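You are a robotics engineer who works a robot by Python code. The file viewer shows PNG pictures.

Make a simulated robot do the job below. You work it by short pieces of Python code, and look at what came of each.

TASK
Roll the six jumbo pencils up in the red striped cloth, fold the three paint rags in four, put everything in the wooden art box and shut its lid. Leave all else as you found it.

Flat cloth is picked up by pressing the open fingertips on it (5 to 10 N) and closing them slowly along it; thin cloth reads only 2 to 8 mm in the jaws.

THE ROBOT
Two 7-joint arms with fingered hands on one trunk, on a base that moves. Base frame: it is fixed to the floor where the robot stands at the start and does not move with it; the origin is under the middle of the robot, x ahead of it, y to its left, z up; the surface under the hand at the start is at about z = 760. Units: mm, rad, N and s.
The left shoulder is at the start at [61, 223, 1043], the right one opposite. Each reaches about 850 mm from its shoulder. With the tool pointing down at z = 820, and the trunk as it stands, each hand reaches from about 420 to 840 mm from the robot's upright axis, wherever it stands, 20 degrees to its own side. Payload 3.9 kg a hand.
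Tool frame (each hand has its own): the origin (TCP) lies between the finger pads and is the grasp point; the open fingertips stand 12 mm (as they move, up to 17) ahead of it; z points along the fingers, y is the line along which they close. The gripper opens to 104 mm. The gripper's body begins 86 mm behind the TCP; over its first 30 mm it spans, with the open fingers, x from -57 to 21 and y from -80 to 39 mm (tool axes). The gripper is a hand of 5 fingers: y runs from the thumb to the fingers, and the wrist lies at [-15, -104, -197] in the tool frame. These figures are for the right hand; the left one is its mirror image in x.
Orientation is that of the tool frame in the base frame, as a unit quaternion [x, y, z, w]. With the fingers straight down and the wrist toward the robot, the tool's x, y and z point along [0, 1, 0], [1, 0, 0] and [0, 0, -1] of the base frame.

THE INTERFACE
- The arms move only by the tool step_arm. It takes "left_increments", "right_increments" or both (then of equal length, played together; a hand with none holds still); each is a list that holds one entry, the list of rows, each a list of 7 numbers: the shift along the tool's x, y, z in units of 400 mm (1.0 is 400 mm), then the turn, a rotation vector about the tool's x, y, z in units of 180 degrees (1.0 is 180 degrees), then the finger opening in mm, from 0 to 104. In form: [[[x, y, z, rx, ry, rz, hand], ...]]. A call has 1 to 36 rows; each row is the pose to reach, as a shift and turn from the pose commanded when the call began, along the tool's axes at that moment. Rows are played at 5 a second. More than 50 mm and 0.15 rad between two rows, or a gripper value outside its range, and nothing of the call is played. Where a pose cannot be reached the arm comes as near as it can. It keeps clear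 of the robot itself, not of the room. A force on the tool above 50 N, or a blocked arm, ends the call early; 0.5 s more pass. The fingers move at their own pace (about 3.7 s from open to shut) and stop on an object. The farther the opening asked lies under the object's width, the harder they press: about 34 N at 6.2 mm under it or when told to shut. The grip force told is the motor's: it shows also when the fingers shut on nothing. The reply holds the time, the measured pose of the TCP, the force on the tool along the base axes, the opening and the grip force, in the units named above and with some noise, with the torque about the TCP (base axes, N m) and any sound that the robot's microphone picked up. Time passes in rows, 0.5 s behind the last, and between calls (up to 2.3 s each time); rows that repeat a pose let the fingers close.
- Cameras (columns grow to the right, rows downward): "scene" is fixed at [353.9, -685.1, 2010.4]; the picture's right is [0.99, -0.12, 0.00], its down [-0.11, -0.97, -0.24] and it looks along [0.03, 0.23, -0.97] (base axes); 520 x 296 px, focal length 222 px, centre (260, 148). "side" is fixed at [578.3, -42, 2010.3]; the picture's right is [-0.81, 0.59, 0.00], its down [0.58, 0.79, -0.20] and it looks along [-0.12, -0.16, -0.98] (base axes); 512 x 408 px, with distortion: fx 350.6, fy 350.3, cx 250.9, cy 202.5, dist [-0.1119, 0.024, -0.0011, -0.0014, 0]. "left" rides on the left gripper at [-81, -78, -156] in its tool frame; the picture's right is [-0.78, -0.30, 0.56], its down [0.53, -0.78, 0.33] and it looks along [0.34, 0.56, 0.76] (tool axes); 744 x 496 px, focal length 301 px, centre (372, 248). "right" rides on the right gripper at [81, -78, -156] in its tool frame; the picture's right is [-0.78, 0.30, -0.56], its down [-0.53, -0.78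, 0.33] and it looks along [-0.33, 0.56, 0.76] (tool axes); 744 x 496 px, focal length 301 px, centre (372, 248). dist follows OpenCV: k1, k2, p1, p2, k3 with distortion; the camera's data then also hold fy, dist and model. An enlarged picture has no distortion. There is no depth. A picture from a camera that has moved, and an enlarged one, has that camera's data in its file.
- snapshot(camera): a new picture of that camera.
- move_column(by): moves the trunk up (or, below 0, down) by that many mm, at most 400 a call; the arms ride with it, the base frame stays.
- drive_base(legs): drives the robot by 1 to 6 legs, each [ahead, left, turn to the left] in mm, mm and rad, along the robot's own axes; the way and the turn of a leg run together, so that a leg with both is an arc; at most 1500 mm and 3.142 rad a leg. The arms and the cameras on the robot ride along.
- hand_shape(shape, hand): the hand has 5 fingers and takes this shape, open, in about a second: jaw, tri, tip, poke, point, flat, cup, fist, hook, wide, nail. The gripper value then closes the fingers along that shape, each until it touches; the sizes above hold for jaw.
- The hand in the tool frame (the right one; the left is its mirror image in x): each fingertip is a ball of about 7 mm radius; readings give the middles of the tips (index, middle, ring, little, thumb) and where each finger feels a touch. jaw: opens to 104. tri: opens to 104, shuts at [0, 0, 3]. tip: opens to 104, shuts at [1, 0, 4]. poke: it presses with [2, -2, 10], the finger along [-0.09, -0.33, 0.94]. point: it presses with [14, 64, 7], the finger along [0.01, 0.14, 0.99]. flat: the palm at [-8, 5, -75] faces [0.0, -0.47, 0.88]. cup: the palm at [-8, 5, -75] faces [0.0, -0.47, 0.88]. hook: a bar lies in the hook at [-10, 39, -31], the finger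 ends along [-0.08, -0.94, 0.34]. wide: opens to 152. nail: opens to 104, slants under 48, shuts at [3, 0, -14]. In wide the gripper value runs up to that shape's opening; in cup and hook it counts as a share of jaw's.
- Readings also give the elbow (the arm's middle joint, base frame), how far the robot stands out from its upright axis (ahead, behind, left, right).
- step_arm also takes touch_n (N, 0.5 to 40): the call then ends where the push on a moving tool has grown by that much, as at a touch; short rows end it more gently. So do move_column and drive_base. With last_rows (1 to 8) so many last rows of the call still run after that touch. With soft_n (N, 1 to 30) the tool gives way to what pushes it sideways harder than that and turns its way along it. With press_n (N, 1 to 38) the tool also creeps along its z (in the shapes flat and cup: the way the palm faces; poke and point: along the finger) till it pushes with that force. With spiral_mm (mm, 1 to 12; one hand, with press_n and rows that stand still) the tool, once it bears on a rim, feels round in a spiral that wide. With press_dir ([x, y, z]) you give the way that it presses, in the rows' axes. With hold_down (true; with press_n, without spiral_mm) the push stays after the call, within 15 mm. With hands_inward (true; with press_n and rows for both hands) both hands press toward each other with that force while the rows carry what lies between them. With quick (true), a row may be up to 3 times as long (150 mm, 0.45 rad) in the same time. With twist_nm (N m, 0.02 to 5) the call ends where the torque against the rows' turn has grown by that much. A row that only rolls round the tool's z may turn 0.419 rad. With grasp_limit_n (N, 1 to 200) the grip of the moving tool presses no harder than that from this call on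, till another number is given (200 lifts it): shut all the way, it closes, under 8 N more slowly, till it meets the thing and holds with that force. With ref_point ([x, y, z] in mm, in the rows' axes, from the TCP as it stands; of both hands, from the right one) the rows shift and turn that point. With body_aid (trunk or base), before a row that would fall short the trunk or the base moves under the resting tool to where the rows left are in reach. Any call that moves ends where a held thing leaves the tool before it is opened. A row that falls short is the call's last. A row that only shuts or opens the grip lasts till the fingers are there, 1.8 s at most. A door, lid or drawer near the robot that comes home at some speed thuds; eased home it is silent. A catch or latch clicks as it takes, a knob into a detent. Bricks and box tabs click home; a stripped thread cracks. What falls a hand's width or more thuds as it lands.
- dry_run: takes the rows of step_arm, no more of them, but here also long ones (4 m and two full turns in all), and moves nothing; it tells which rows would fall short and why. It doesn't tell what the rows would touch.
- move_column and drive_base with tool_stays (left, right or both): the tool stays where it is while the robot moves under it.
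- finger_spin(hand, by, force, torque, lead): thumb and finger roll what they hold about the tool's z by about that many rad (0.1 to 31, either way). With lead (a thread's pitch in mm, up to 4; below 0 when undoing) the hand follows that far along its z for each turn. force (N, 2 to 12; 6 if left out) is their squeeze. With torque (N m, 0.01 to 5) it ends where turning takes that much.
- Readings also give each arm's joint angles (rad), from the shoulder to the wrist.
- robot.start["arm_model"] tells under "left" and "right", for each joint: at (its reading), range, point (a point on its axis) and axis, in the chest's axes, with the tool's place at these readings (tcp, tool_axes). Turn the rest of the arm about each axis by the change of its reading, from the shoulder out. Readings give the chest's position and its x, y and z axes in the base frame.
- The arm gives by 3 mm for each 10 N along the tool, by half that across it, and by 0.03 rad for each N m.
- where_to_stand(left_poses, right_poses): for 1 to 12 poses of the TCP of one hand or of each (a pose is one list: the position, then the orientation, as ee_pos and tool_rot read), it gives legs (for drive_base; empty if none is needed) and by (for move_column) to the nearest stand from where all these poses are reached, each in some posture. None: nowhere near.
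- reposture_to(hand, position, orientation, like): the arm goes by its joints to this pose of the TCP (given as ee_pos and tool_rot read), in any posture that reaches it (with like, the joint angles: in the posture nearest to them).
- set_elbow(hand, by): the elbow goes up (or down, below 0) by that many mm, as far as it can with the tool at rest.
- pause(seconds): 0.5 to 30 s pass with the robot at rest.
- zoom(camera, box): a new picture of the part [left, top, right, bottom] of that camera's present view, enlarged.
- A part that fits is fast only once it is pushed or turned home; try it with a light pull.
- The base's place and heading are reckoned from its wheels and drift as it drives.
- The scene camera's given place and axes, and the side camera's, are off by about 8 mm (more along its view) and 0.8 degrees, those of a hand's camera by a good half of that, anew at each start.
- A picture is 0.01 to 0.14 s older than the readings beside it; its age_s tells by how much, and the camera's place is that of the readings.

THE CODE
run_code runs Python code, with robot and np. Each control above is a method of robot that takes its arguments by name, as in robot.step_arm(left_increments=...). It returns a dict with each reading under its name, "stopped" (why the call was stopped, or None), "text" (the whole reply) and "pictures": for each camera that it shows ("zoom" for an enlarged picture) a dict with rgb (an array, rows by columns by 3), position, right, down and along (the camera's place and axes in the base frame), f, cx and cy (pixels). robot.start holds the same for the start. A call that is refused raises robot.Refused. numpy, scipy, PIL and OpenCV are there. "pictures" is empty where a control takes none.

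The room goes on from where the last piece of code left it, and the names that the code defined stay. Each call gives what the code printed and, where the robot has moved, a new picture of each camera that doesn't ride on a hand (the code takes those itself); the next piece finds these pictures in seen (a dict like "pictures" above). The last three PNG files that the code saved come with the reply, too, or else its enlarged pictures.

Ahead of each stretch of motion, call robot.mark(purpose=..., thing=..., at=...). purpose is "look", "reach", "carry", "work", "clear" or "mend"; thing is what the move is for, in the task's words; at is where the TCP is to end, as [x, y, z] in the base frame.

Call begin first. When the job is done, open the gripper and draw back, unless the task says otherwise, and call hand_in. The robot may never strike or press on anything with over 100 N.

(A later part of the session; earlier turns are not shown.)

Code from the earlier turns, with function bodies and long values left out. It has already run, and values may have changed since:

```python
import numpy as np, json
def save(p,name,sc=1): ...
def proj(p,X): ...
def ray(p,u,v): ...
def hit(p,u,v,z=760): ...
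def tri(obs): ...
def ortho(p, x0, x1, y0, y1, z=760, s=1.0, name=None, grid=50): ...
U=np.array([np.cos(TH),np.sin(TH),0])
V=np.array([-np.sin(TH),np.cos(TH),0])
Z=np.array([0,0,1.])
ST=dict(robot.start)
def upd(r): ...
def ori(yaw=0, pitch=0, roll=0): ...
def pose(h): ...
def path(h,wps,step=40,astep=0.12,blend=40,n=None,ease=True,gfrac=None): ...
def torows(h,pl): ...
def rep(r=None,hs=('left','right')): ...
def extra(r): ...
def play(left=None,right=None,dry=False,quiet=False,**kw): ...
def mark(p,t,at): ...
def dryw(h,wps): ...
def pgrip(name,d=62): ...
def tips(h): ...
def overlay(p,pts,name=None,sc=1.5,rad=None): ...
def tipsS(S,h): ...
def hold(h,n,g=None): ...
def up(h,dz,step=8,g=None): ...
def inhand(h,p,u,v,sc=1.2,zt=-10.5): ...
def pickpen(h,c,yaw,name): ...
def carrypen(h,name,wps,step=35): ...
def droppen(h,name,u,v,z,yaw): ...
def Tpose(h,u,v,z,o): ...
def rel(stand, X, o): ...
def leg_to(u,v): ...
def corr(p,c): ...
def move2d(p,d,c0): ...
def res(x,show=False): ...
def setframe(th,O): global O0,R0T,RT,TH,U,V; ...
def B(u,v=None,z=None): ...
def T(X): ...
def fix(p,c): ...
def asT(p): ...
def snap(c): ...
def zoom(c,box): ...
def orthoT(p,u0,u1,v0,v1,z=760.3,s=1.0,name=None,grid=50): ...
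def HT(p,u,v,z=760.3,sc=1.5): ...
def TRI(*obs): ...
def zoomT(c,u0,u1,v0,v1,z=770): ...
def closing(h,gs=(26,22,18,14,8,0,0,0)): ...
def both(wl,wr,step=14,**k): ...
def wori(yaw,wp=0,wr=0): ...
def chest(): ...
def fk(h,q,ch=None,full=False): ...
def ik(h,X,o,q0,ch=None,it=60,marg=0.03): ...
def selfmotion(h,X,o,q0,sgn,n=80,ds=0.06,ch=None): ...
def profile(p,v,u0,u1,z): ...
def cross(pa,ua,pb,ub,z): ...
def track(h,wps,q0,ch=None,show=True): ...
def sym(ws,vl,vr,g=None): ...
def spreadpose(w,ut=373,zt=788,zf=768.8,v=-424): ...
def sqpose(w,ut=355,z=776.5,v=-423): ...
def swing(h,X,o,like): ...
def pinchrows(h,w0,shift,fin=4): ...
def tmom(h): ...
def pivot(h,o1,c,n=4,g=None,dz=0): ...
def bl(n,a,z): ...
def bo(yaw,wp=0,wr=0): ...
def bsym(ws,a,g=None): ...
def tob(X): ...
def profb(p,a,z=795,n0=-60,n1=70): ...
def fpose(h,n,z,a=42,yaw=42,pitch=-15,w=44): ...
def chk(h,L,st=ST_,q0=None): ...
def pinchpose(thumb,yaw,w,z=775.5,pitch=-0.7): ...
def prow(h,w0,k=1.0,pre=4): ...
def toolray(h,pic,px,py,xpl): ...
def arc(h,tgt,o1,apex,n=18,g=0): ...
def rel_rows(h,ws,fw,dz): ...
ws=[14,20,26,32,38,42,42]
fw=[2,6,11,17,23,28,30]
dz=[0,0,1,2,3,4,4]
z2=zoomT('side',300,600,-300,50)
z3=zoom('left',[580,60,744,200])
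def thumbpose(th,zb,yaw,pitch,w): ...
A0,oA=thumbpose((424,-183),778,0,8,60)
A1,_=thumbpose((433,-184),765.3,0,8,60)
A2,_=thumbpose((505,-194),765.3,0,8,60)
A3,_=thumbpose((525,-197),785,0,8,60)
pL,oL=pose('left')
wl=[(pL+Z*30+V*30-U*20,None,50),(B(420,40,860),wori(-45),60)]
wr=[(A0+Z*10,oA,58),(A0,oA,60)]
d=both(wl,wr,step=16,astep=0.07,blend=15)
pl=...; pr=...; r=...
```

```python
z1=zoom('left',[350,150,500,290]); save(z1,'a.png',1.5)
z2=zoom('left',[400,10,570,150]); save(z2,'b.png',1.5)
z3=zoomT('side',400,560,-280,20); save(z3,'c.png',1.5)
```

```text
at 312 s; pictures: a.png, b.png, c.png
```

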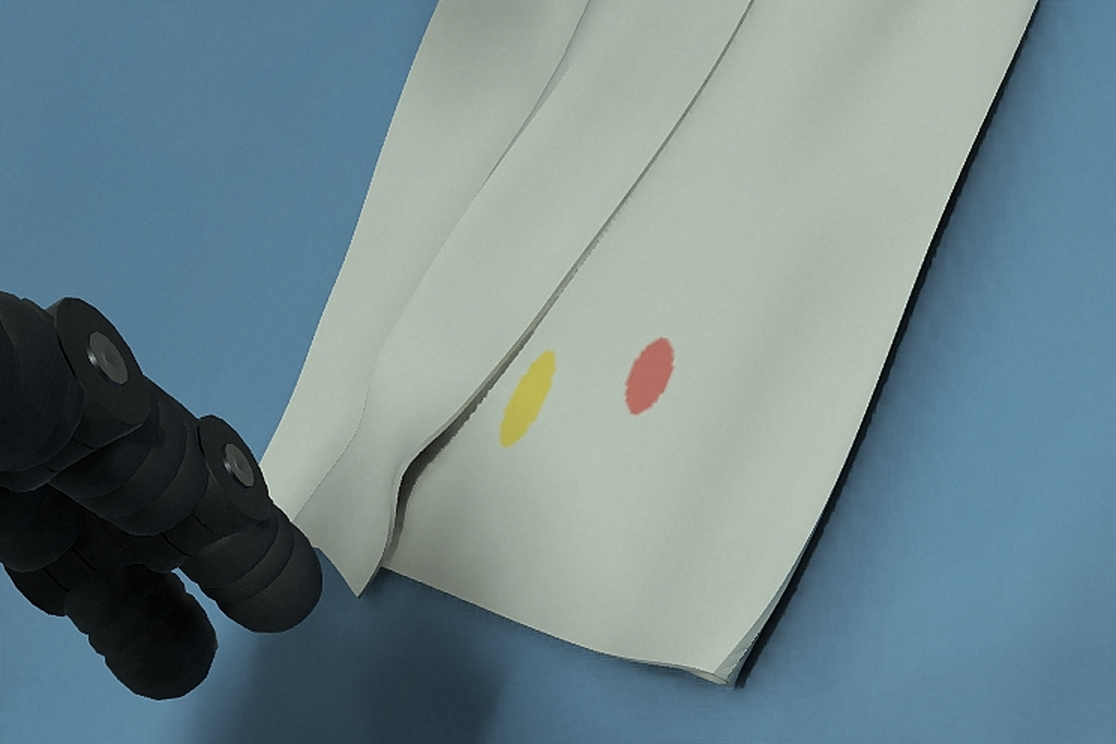

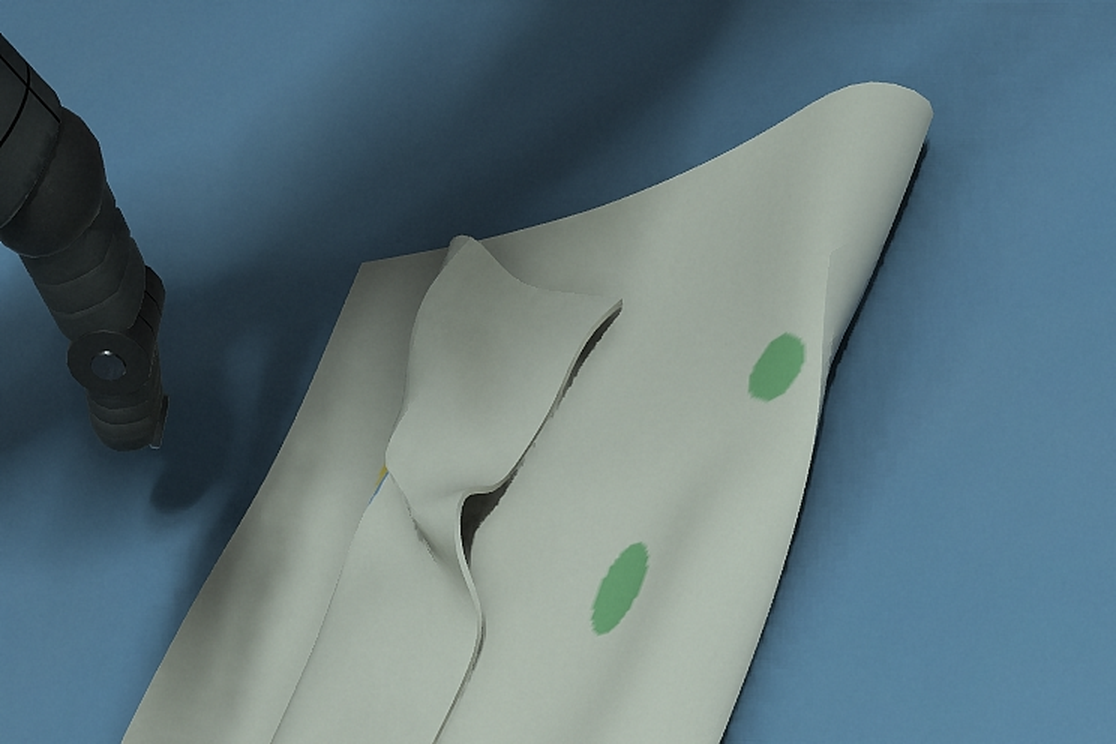

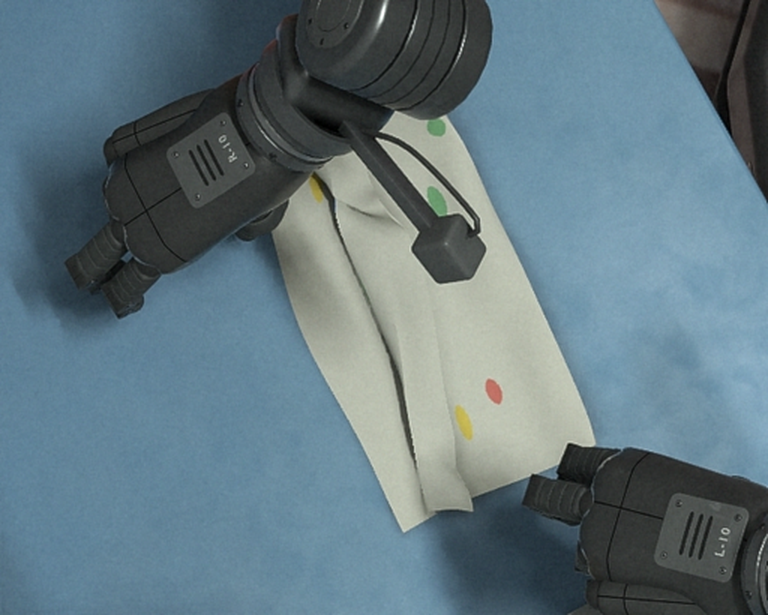

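```python
def ray(pic,px,py,sc=1.5):
    q=asT(pic); d=q['along']+q['right']*(px/sc-q['cx'])/q['f']+q['down']*(py/sc-q['cy'])/q['f']; return q['position'],d
for nm,px,py in[('baseL',474,572),('baseR',512,480),('apex',462,497),('edge',484,630),('cornerR',622,302),('crease',388,460),('tent tail',435,558),('creaseR',462,237)]:
    c,d=ray(z2,px,py); print(nm,[ (c+d*(z-c[2])/d[2]).round(1).tolist() for z in (764,770,776)])
print('tent tail',TRI((z2,388,465,1.5),(pr,440,722,1.5)), TRI((z2,388,462,1.5),(z3,329,195,1.5)), TRI((z2,462,497,1.5),(z3,378,176,1.5)))
print(TRI((z1,360,597,1.5),(z3,472,512,1.5)),TRI((z1,651,376,1.5),(z3,494,391,1.5)))
```

```text
baseL [[454.6, -174.0, 764.0], [451.1, -169.0, 770.0], [447.7, -163.9, 776.0]]
baseR [[453.1, -194.8, 764.0], [449.7, -189.2, 770.0], [446.2, -183.6, 776.0]]
apex [[462.5, -192.4, 764.0], [458.9, -186.9, 770.0], [455.2, -181.3, 776.0]]
edge [[448.6, -160.5, 764.0], [445.3, -155.7, 770.0], [441.9, -150.9, 776.0]]
cornerR [[442.5, -234.0, 764.0], [439.3, -227.5, 770.0], [436.2, -220.9, 776.0]]
crease [[482.2, -204.6, 764.0], [478.1, -198.7, 770.0], [474.0, -192.9, 776.0]]
tent tail [[463.9, -178.4, 764.0], [460.2, -173.2, 770.0], [456.5, -168.0, 776.0]]
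creaseR [[483.2, -261.1, 764.0], [479.0, -253.9, 770.0], [474.9, -246.7, 776.0]]
Traceback (most recent call last):
  File "code105", line 6, in <module>
    print('tent tail',TRI((z2,388,465,1.5),(pr,440,722,1.5)), TRI((z2,388,462,1.5),(z3,329,195,1.5)), TRI((z2,462,497,1.5),(z3,378,176,1.5)))
                      ~~~^^^^^^^^^^^^^^^^^^^^^^^^^^^^^^^^^^^
  File "code26", line 23, in TRI
    def TRI(*obs): return tri([(asT(p),u/s,v/s) for p,u,v,s in obs])
                          ~~~^^^^^^^^^^^^^^^^^^^^^^^^^^^^^^^^^^^^^^^
  File "code3", line 22, in tri
    d=ray(p,u,v);M=np.eye(3)-np.outer(d,d);A+=M;b+=M@p['position']
                   ~~~~~~~~~^~~~~~~~~~~~~~
ValueError: operands could not be broadcast together with shapes (3,3) (6,6)
at 312 s; pictures: none, as the robot has not moved
```

```python
import linecache
rayT=ray
src=''.join(linecache.getlines('code3')); i=src.index('def ray'); j=src.index('def ',i+5); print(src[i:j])
cands=[k for k in linecache.cache if k.startswith('code') and 'def ray(' in ''.join(linecache.getlines(k))]; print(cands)
exec(src[i:j])
print('crease',TRI((z2,388,465,1.5),(pr,440,722,1.5)), TRI((z2,388,462,1.5),(z3,329,195,1.5)), 'apex',TRI((z2,462,497,1.5),(z3,378,176,1.5)))
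print(TRI((z1,360,597,1.5),(z3,472,512,1.5)),TRI((z1,651,376,1.5),(z3,494,391,1.5)))
```

```text
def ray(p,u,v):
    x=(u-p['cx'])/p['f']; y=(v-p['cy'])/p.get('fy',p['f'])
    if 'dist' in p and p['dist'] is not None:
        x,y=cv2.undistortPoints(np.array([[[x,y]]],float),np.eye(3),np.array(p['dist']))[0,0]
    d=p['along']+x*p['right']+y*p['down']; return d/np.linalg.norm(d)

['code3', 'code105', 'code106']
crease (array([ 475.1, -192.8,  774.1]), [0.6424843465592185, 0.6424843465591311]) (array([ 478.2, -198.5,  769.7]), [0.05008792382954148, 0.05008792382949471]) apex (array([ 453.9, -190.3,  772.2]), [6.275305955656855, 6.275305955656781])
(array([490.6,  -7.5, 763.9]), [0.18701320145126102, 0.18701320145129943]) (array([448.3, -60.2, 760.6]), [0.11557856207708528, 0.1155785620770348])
at 312 s; pictures: none, as the robot has not moved
```

```python
def tp(u,v,zc,yaw=0,pitch=8,w=60): 
    X,o=thumbpose((u,v),zc-9.6,yaw,pitch,w); return (X,o,w)
mark('mend','cream paint rag',tp(505,-188,778)[0])
r=play(right=path('right',[tp(470,-188,803),tp(438,-183,790),tp(440,-183,772)],step=14,blend=14),quiet=True)
rows=[tp(*a) for a in [(444,-183,772),(449,-183,772),(454,-183,773),(459,-183.5,775),(465,-184,778),(472,-184.5,780.5),(480,-185,782),(489,-186,781.5),(497,-187,780),(504,-188,778)]]
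r=play(right=rows)
z2=zoom('left',[340,0,590,290]); save(z2,'b.png',1.5)
pl=snap('left'); orthoT(pl,350,580,-290,30,z=765,s=3.2,name='a.png')
```

```text
| right joints allow a turn about the tool's z of: [1.571, -1.745]
right T [ 544.  -188.3  786.2] F [ 0.3 -0.7  0.5] w 58.8 gf 0.1 q [1.49, 0.43, -1.4, 1.43, 0.64, -1.19, 1.1]
at 317 s; pictures: scene, side, b.png, a.png
```

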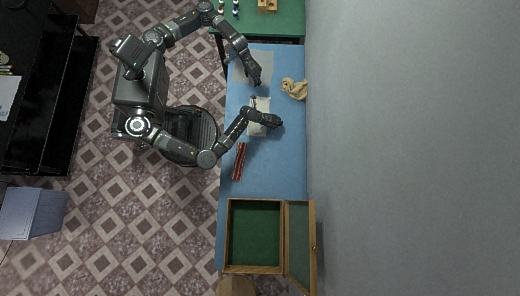

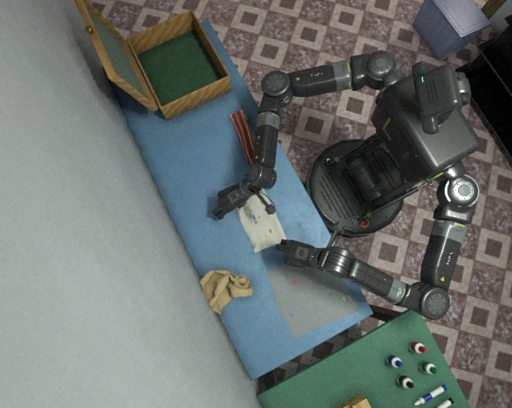

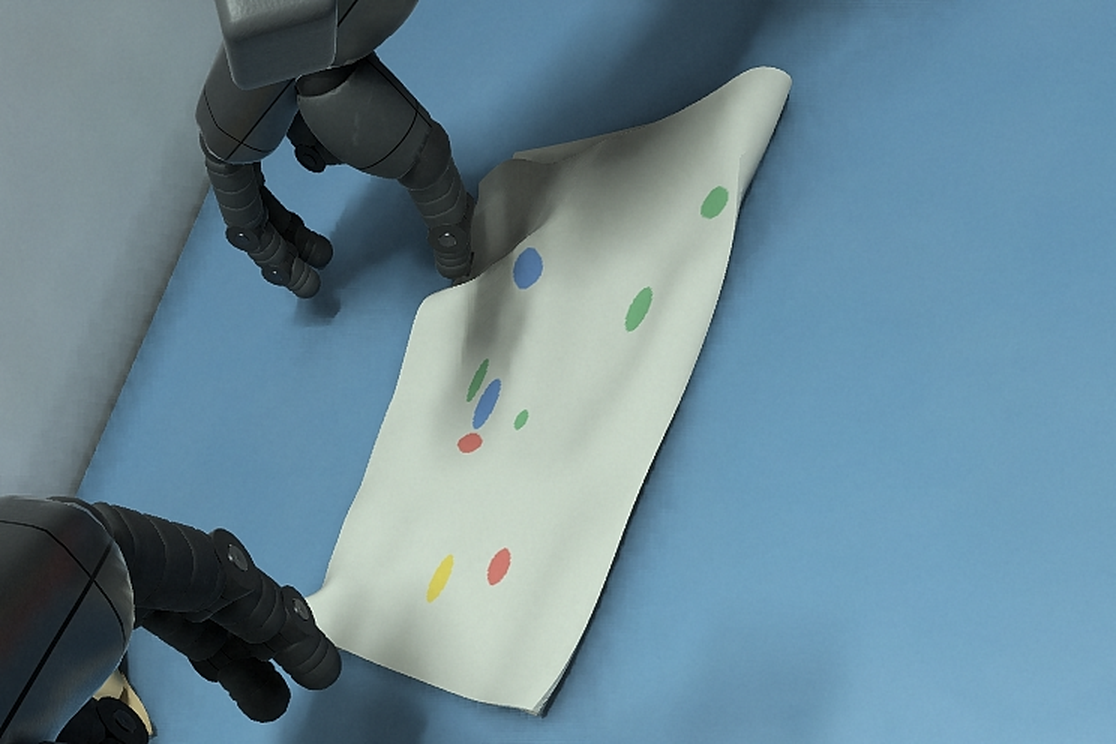

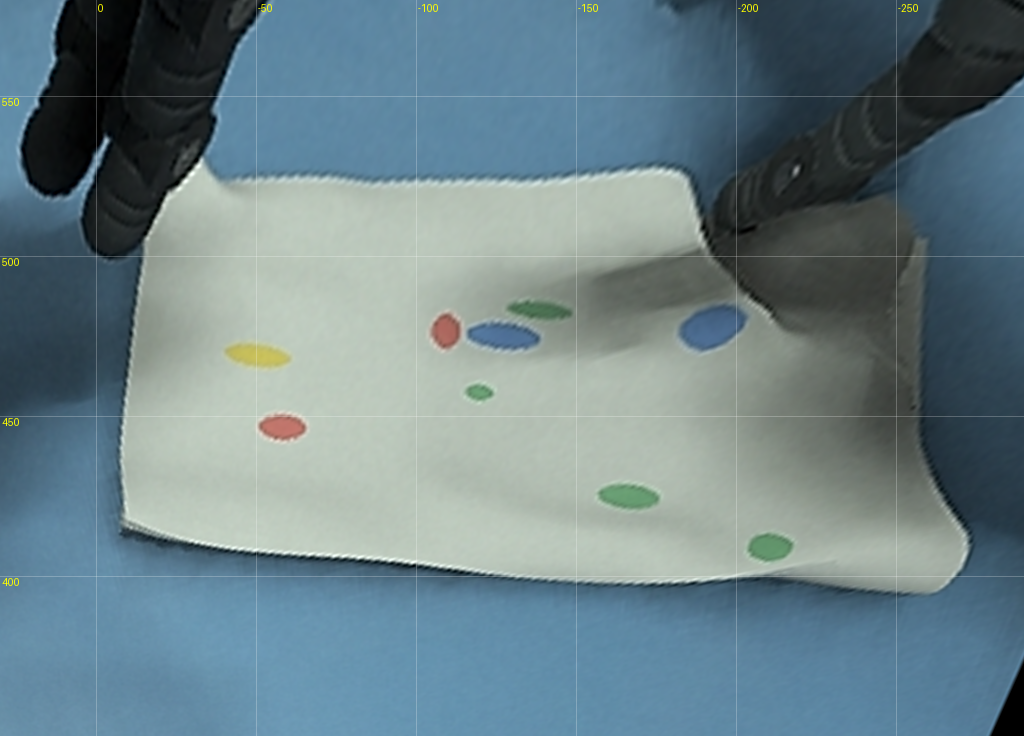

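```python
W2=78
P2=B(453,-133,777); O2=ori(85,-0.7)
p,o=pose('right')
mark('reach','cream paint rag',P2)
rows=path('right',[(p+U*14+Z*30,ori(10,6),62),(B(470,-140,815),ori(70,0),W2),(P2+Z*16,O2,W2),(P2,O2,W2)],step=22,astep=0.12,blend=20)
print(len(rows)); r=play(right=rows,dry=True)
if 'every row' in r['text']:
    r=play(right=rows)
    pl=snap('left'); pr=snap('right'); save(pl,'l.png',1.5); save(pr,'r.png',1.5)
    orthoT(pr,350,580,-290,30,z=763,s=3.2,name='a.png')
```

```text
15
DRY every row is in reach
right fingertips at the last pose, as now bent (base frame): [[430.0, -157.0, 772.0], [447.0, -161.0, 772.0], [452.0, -207.0, 832.0], [463.0, -211.0, 839.0], [421.0, -232.0, 774.0]]
  | right joints allow a turn about the tool's z of: [3.491, -0.873]
right T [ 453.5 -133.7  776.3] F [ 0.5 -0.3  0.2] w 77.7 gf 0.1 q [1.46, 0.4, -1.27, 1.23, 1.7, -1.17, -0.79]
at 321 s; pictures: scene, side, l.png, r.png, a.png
```

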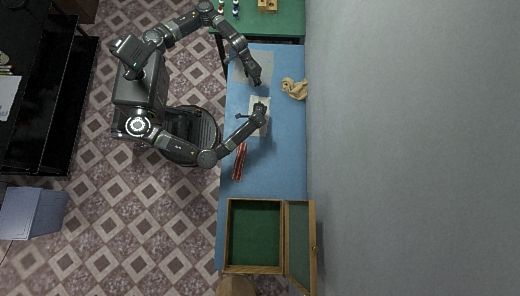

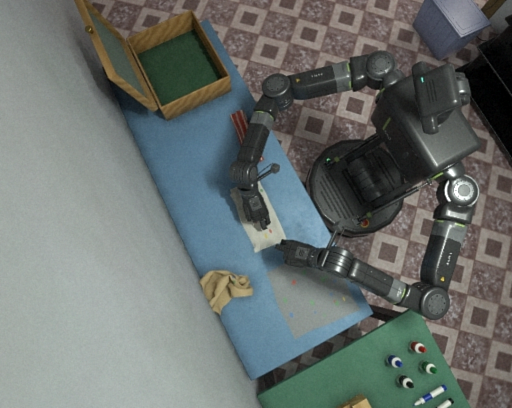

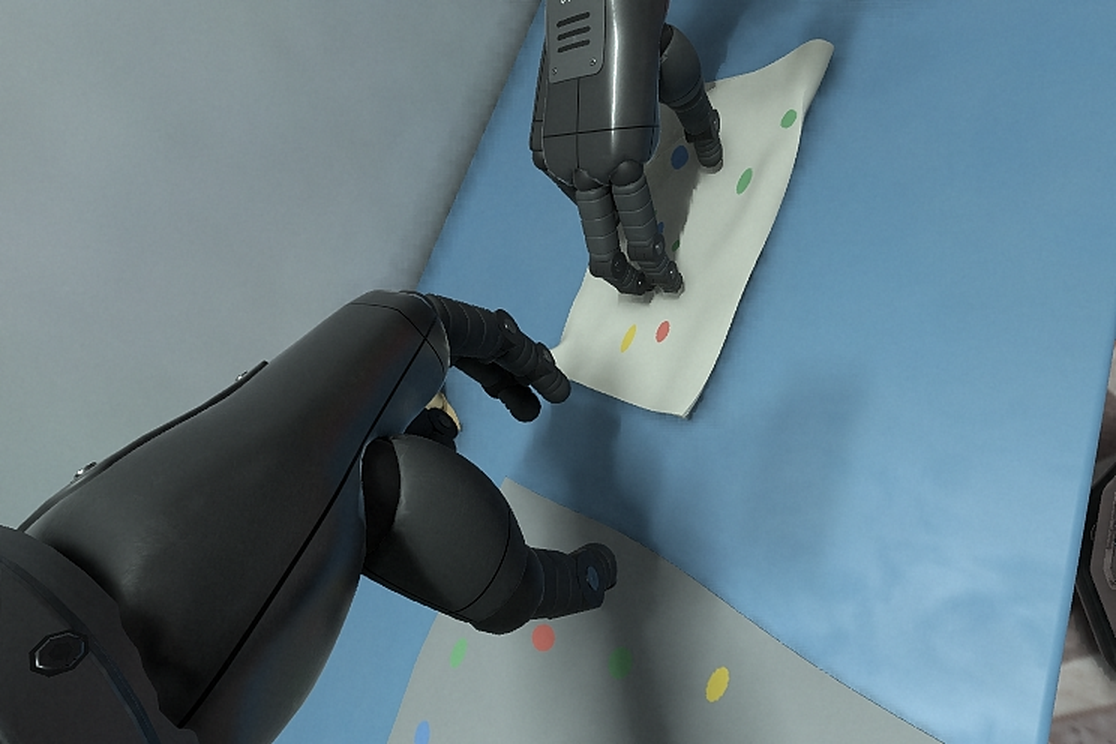

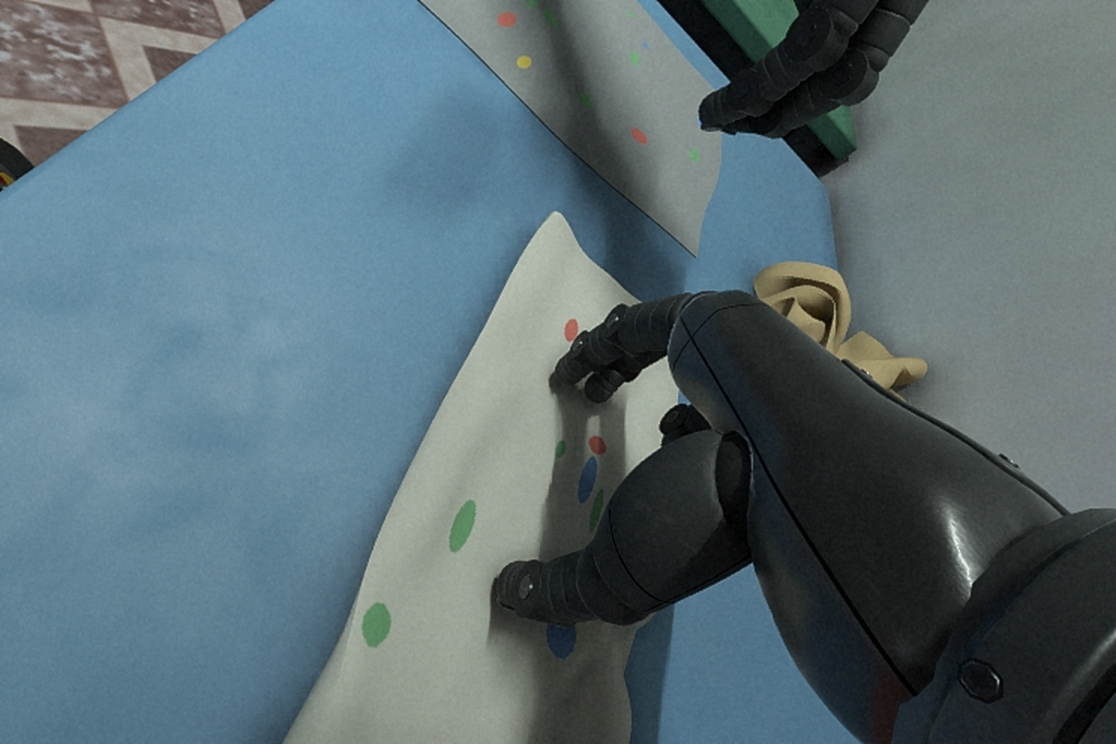

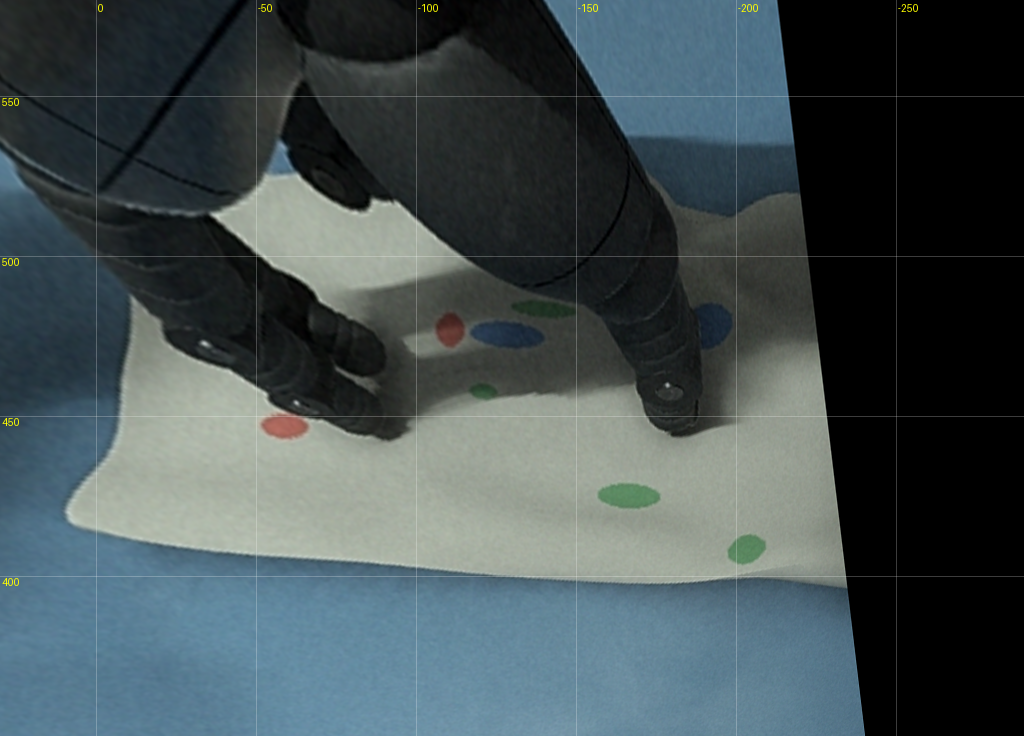

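```python
mark('work','cream paint rag',P2)
rows=hold('right',5,W2)+pinchrows('right',W2,np.zeros(3))
r=play(right=rows,press_n=7,grasp_limit_n=15)
print(ST['right_fingertips'],r.get('right_touch'))
pl=snap('left'); pr=snap('right'); save(pr,'r.png',1.5)
z2=zoom('left',[340,0,590,290]); save(z2,'b.png',1.5)
z3=zoomT('side',380,560,-280,20); save(z3,'c.png',1.5)
```

```text
| right joints allow a turn about the tool's z of: [2.967, -0.873]
right T [ 454.8 -132.3  771.2] F [ 0.6 -0.6  7.9] w 8.0 gf 15.1 q [1.45, 0.4, -1.27, 1.22, 1.69, -1.16, -0.8]
[[7.6, 9.1, 3.4], [-7.4, 8.7, 2.6], [-24.8, -5.9, -64.6], [-37.0, -5.9, -69.7], [1.7, -4.6, 1.6]] None
at 331 s; pictures: scene, side, r.png, b.png, c.png
```

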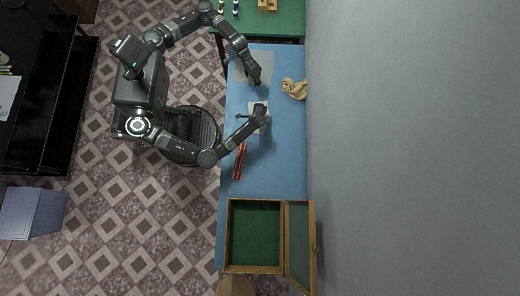

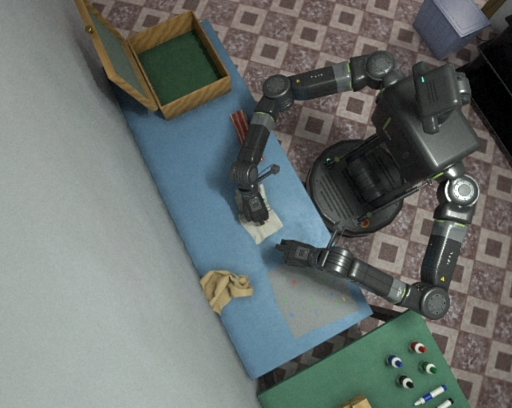

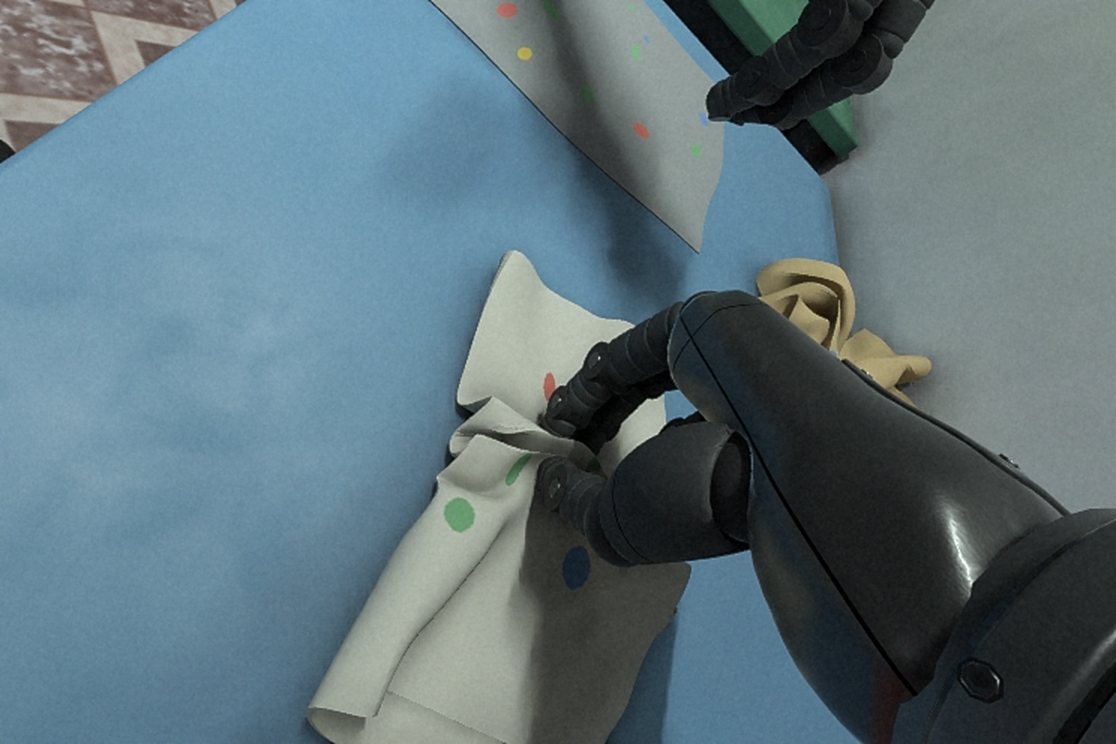

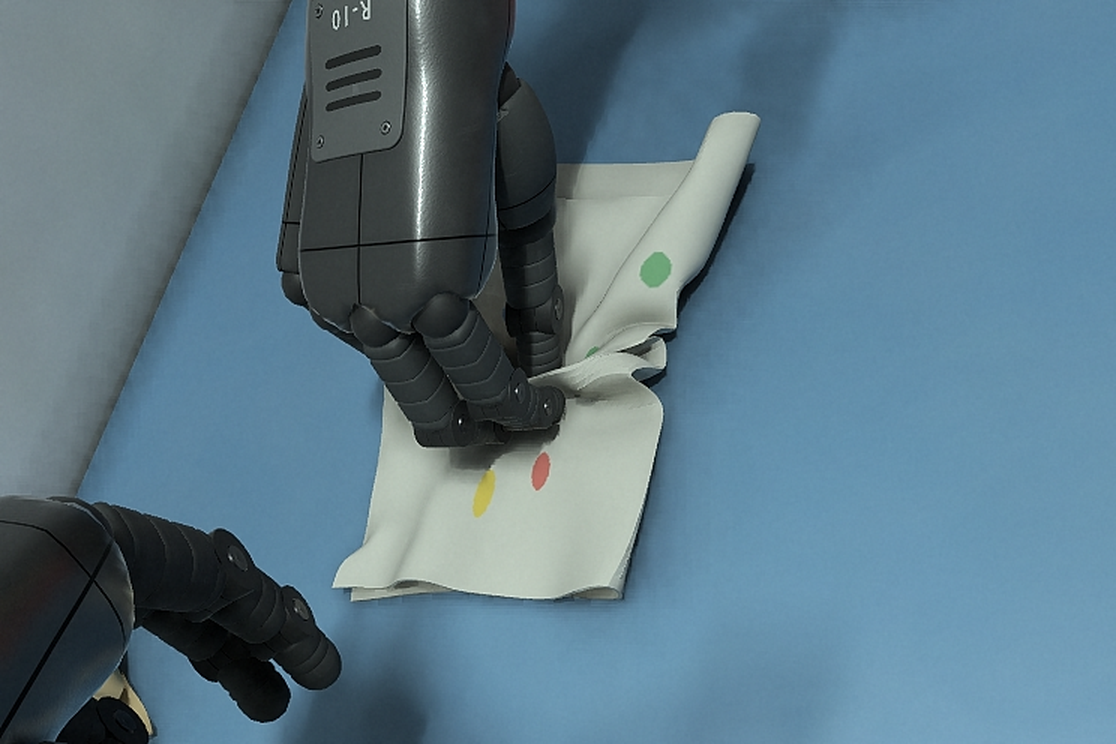

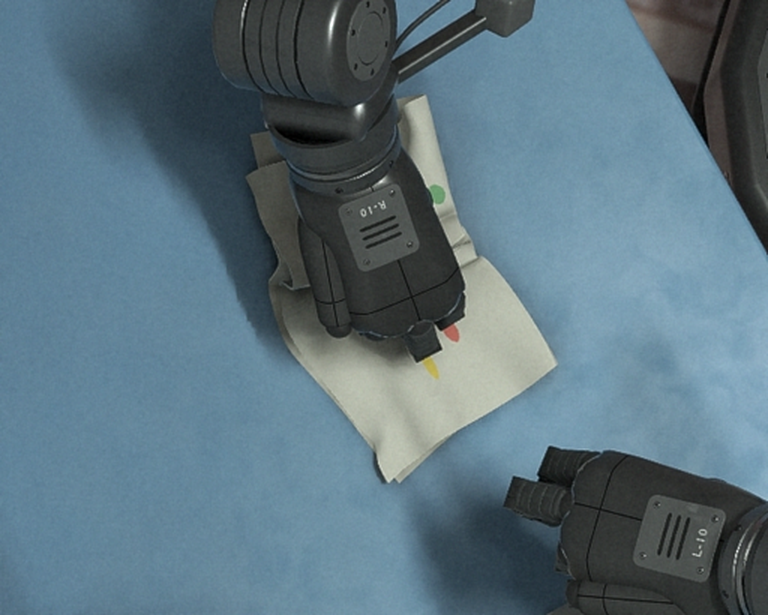

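```python
orthoT(pl,350,580,-290,30,z=763,s=3.2,name='a.png')
z1=zoom('right',[260,220,460,360]); save(z1,'b.png',1.5)
z3=zoomT('scene',380,560,-280,20); save(z3,'c.png',1.5)
```

```text
at 331 s; pictures: a.png, b.png, c.png
```

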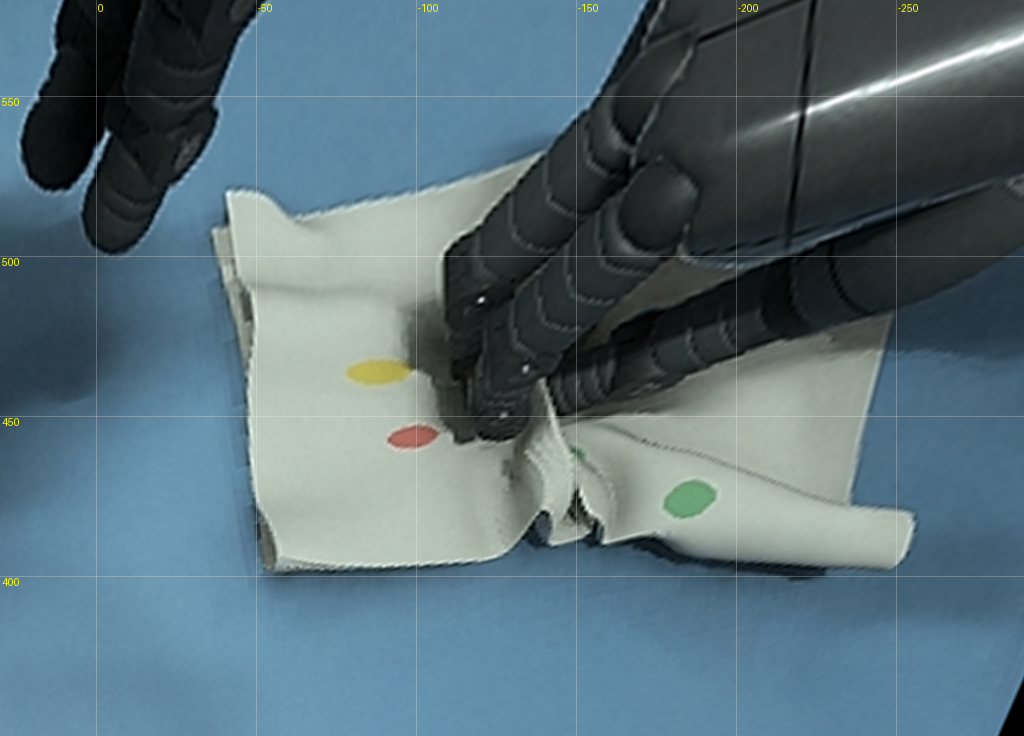

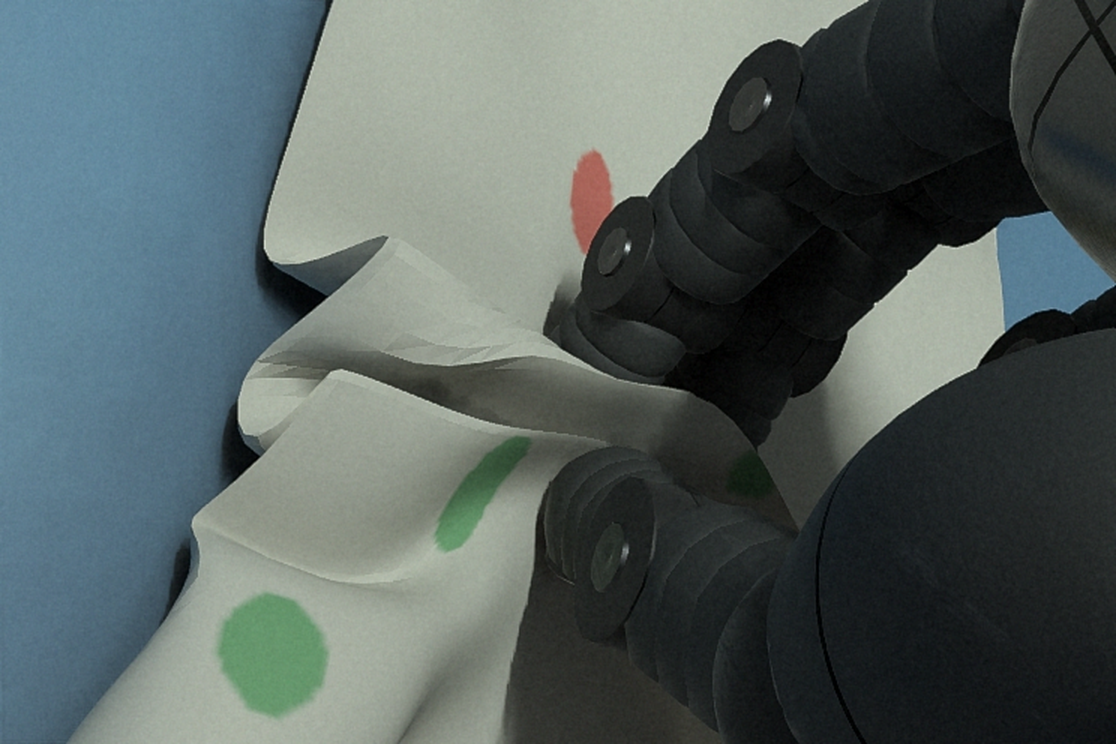

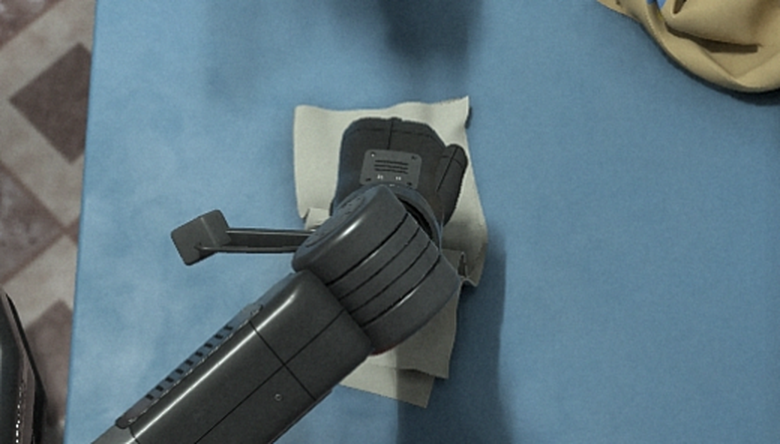

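```python
p,o=pose('right')
tg=p+Z*118
mark('work','cream paint rag',tg)
rows=path('right',[(p+Z*30,None,0),(tg,ori(85,22),0)],step=12,astep=0.06,blend=15)
r=play(right=rows,dry=True)
if 'every row' in r['text']:
    r=play(right=rows)
    pl=snap('left'); pr=snap('right'); save(pr,'r.png',1.5); save(pl,'l.png',1.5)
    z3=zoomT('side',380,560,-280,20); save(z3,'c.png',1.5)
```

```text
DRY every row is in reach
right fingertips at the last pose, as now bent (base frame): [[425.0, -184.0, 885.0], [440.0, -187.0, 885.0], [448.0, -229.0, 943.0], [459.0, -234.0, 948.0], [428.0, -199.0, 882.0]]
  | right joints allow a turn about the tool's z of: [4.014, -1.222]
right T [ 454.1 -132.7  884.4] F [-0.5 -1.2  0.1] w 6.3 gf 15.0 q [1.42, 0.51, -1.02, 1.32, 1.94, -1.14, -0.89]
at 335 s; pictures: scene, side, r.png, l.png, c.png
```

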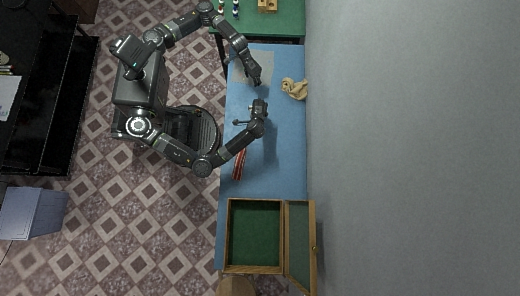

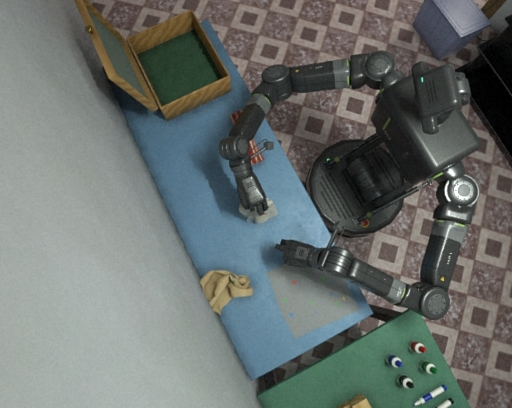

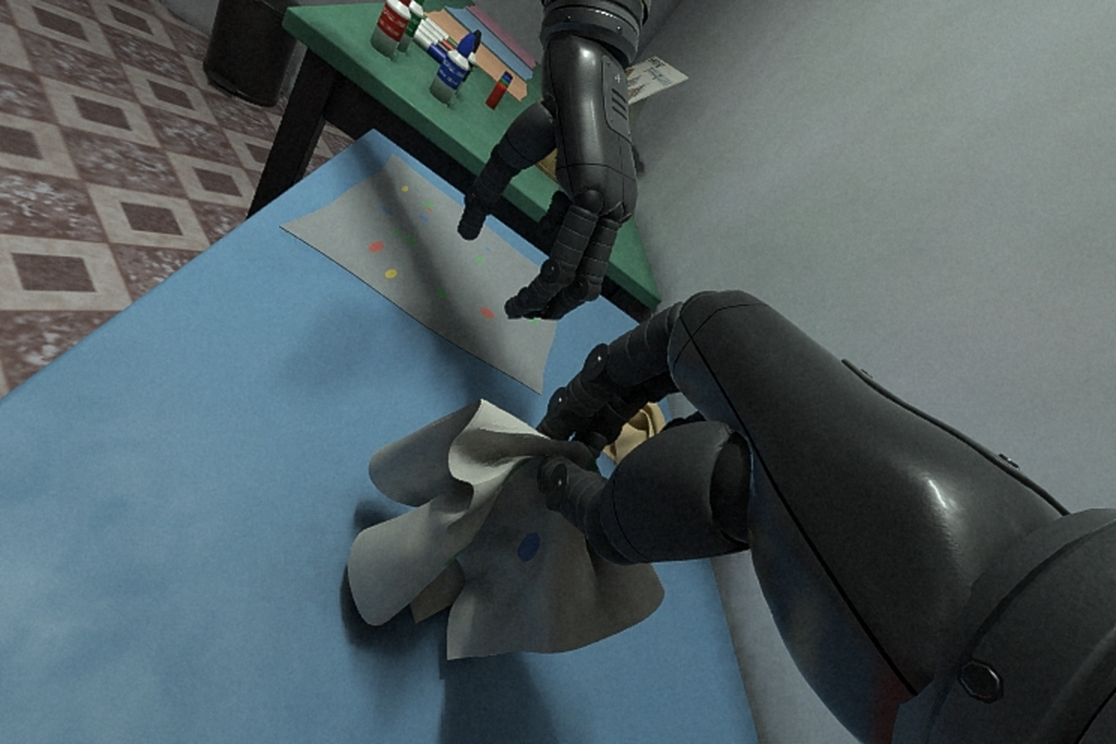

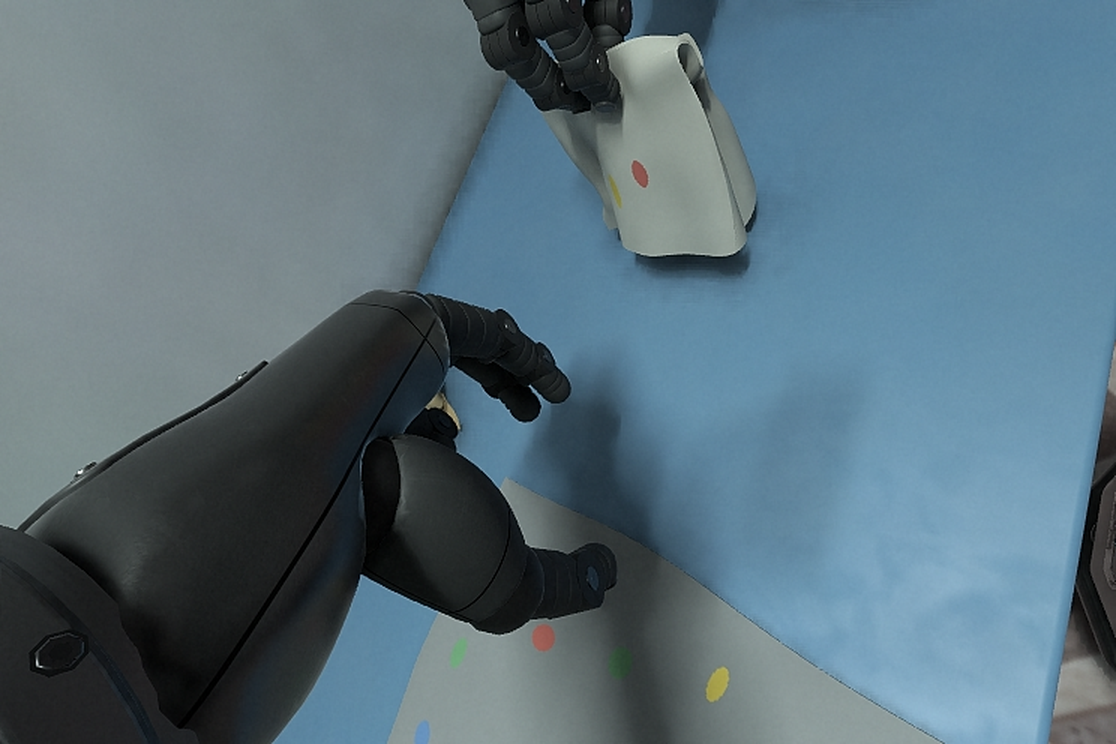

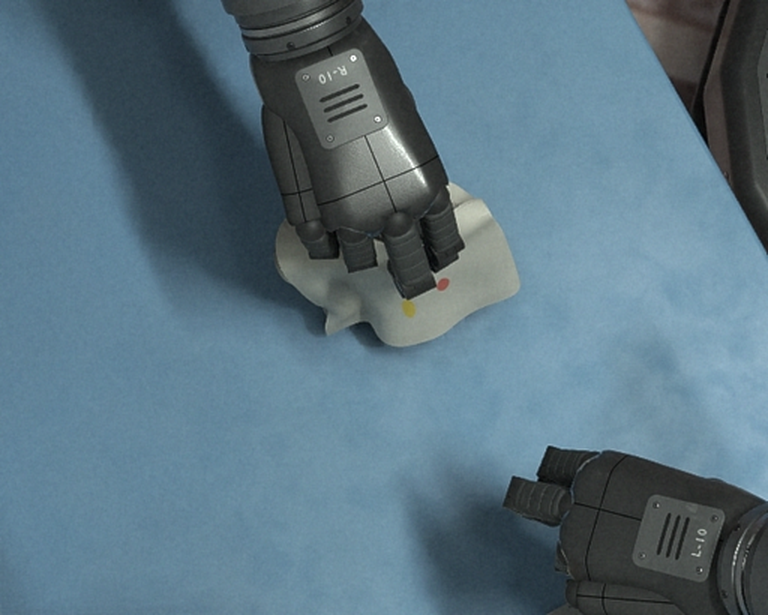

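```python
z1=zoom('right',[200,240,480,470]); save(z1,'a.png',1.5)
z2=zoom('left',[300,0,560,200]); save(z2,'b.png',1.5)
z3=zoomT('scene',380,560,-260,-20,z=820); save(z3,'c.png',1.5)
```

```text
at 335 s; pictures: a.png, b.png, c.png
```

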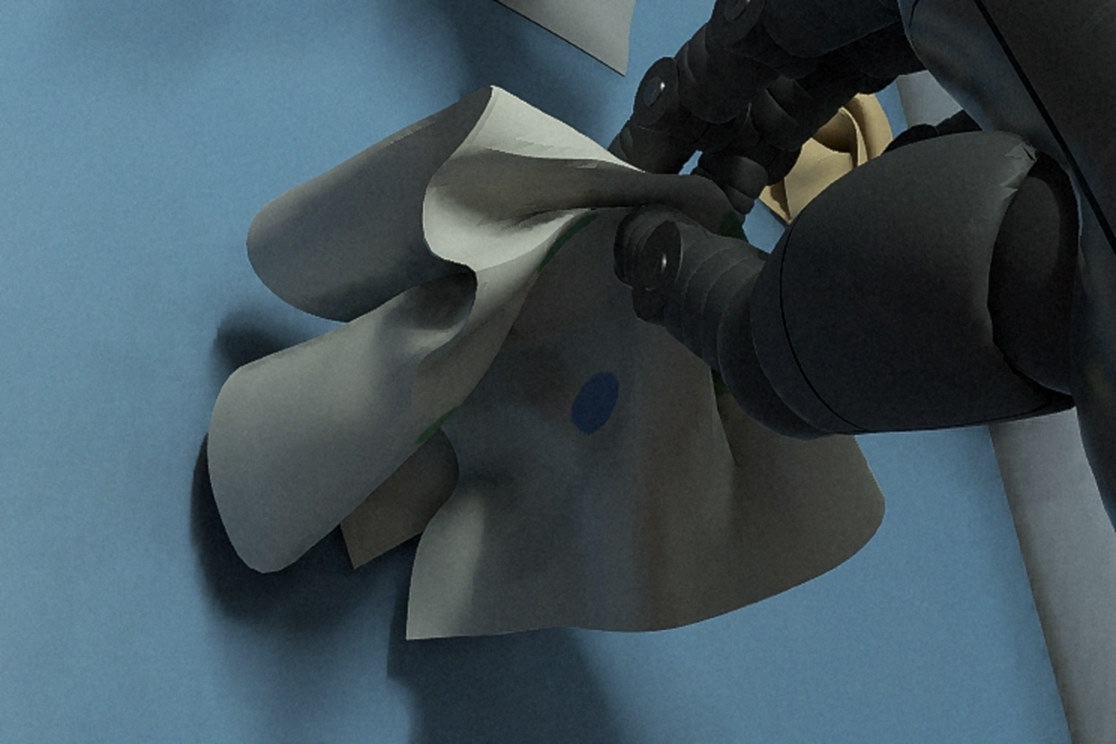

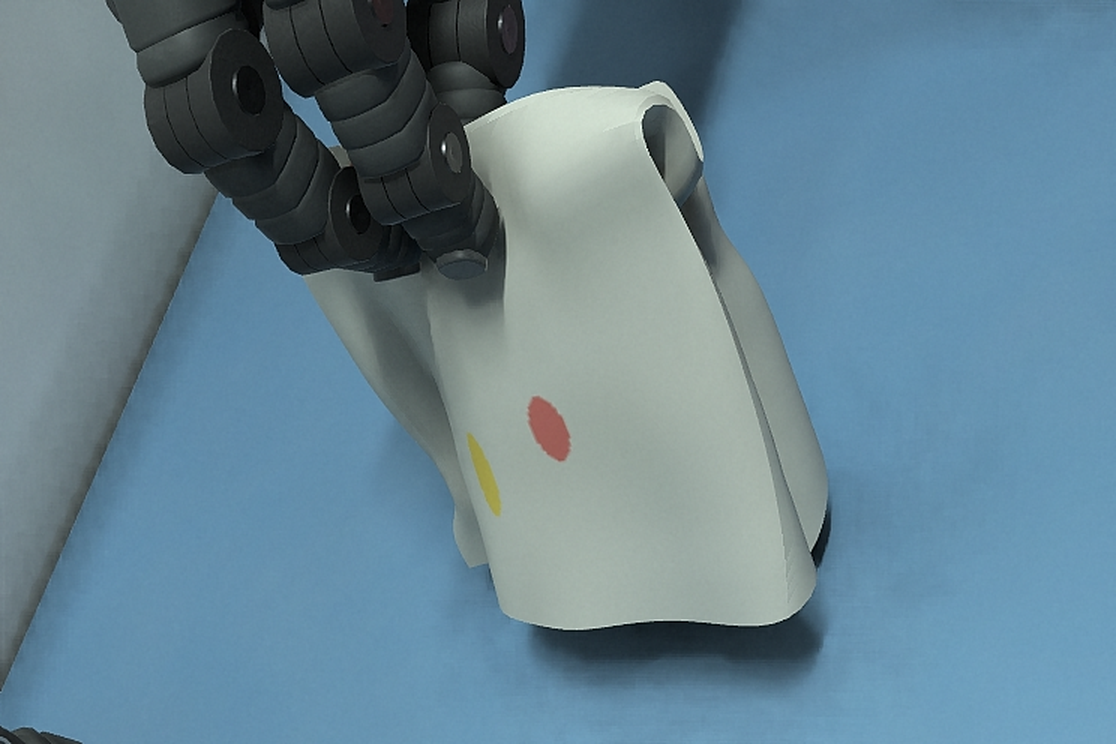

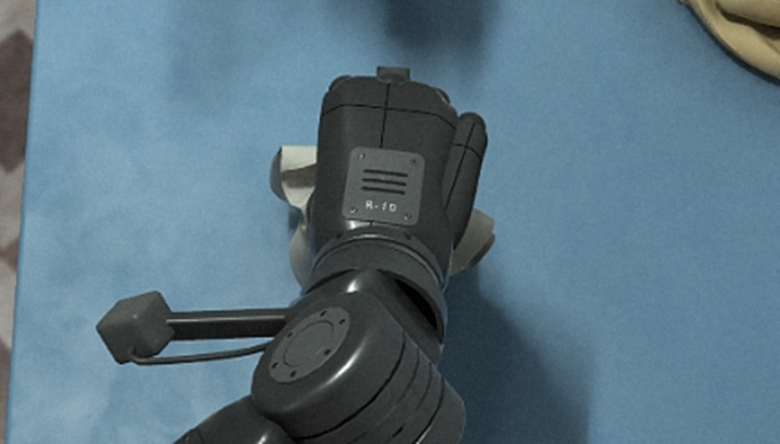

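```python
wps=[(B(488,-108,882),ori(85,22),0),(B(484,-125,862),ori(85,25),0),(B(470,-160,846),ori(85,30),0),(B(452,-192,820),ori(85,35),0),(B(436,-213,797),ori(85,38),0),(B(428,-220,788),ori(85,38),0)]
mark('work','cream paint rag',wps[-1][0])
rows=path('right',wps,step=11,astep=0.06,blend=14); print(len(rows))
r=play(right=rows,dry=True)
if 'every row' in r['text']:
    r=play(right=rows)
    pl=snap('left'); pr=snap('right'); save(pr,'r.png',1.5)
    z2=zoom('left',[380,0,640,200]); save(z2,'b.png',1.5)
    z3=zoomT('side',350,560,-280,-40); save(z3,'c.png',1.5)
```

```text
20
DRY every row is in reach
right fingertips at the last pose, as now bent (base frame): [[385.0, -267.0, 792.0], [403.0, -272.0, 791.0], [406.0, -326.0, 837.0], [417.0, -333.0, 840.0], [390.0, -280.0, 785.0]]
  | right joints allow a turn about the tool's z of: [0.873, -1.92]
right T [ 427.6 -220.1  788.6] F [-0.6 -1.7  0.9] w 5.2 gf 14.9 q [1.01, 0.66, -0.78, 1.28, 2.2, -1.17, -1.37]
at 340 s; pictures: scene, side, r.png, b.png, c.png
```

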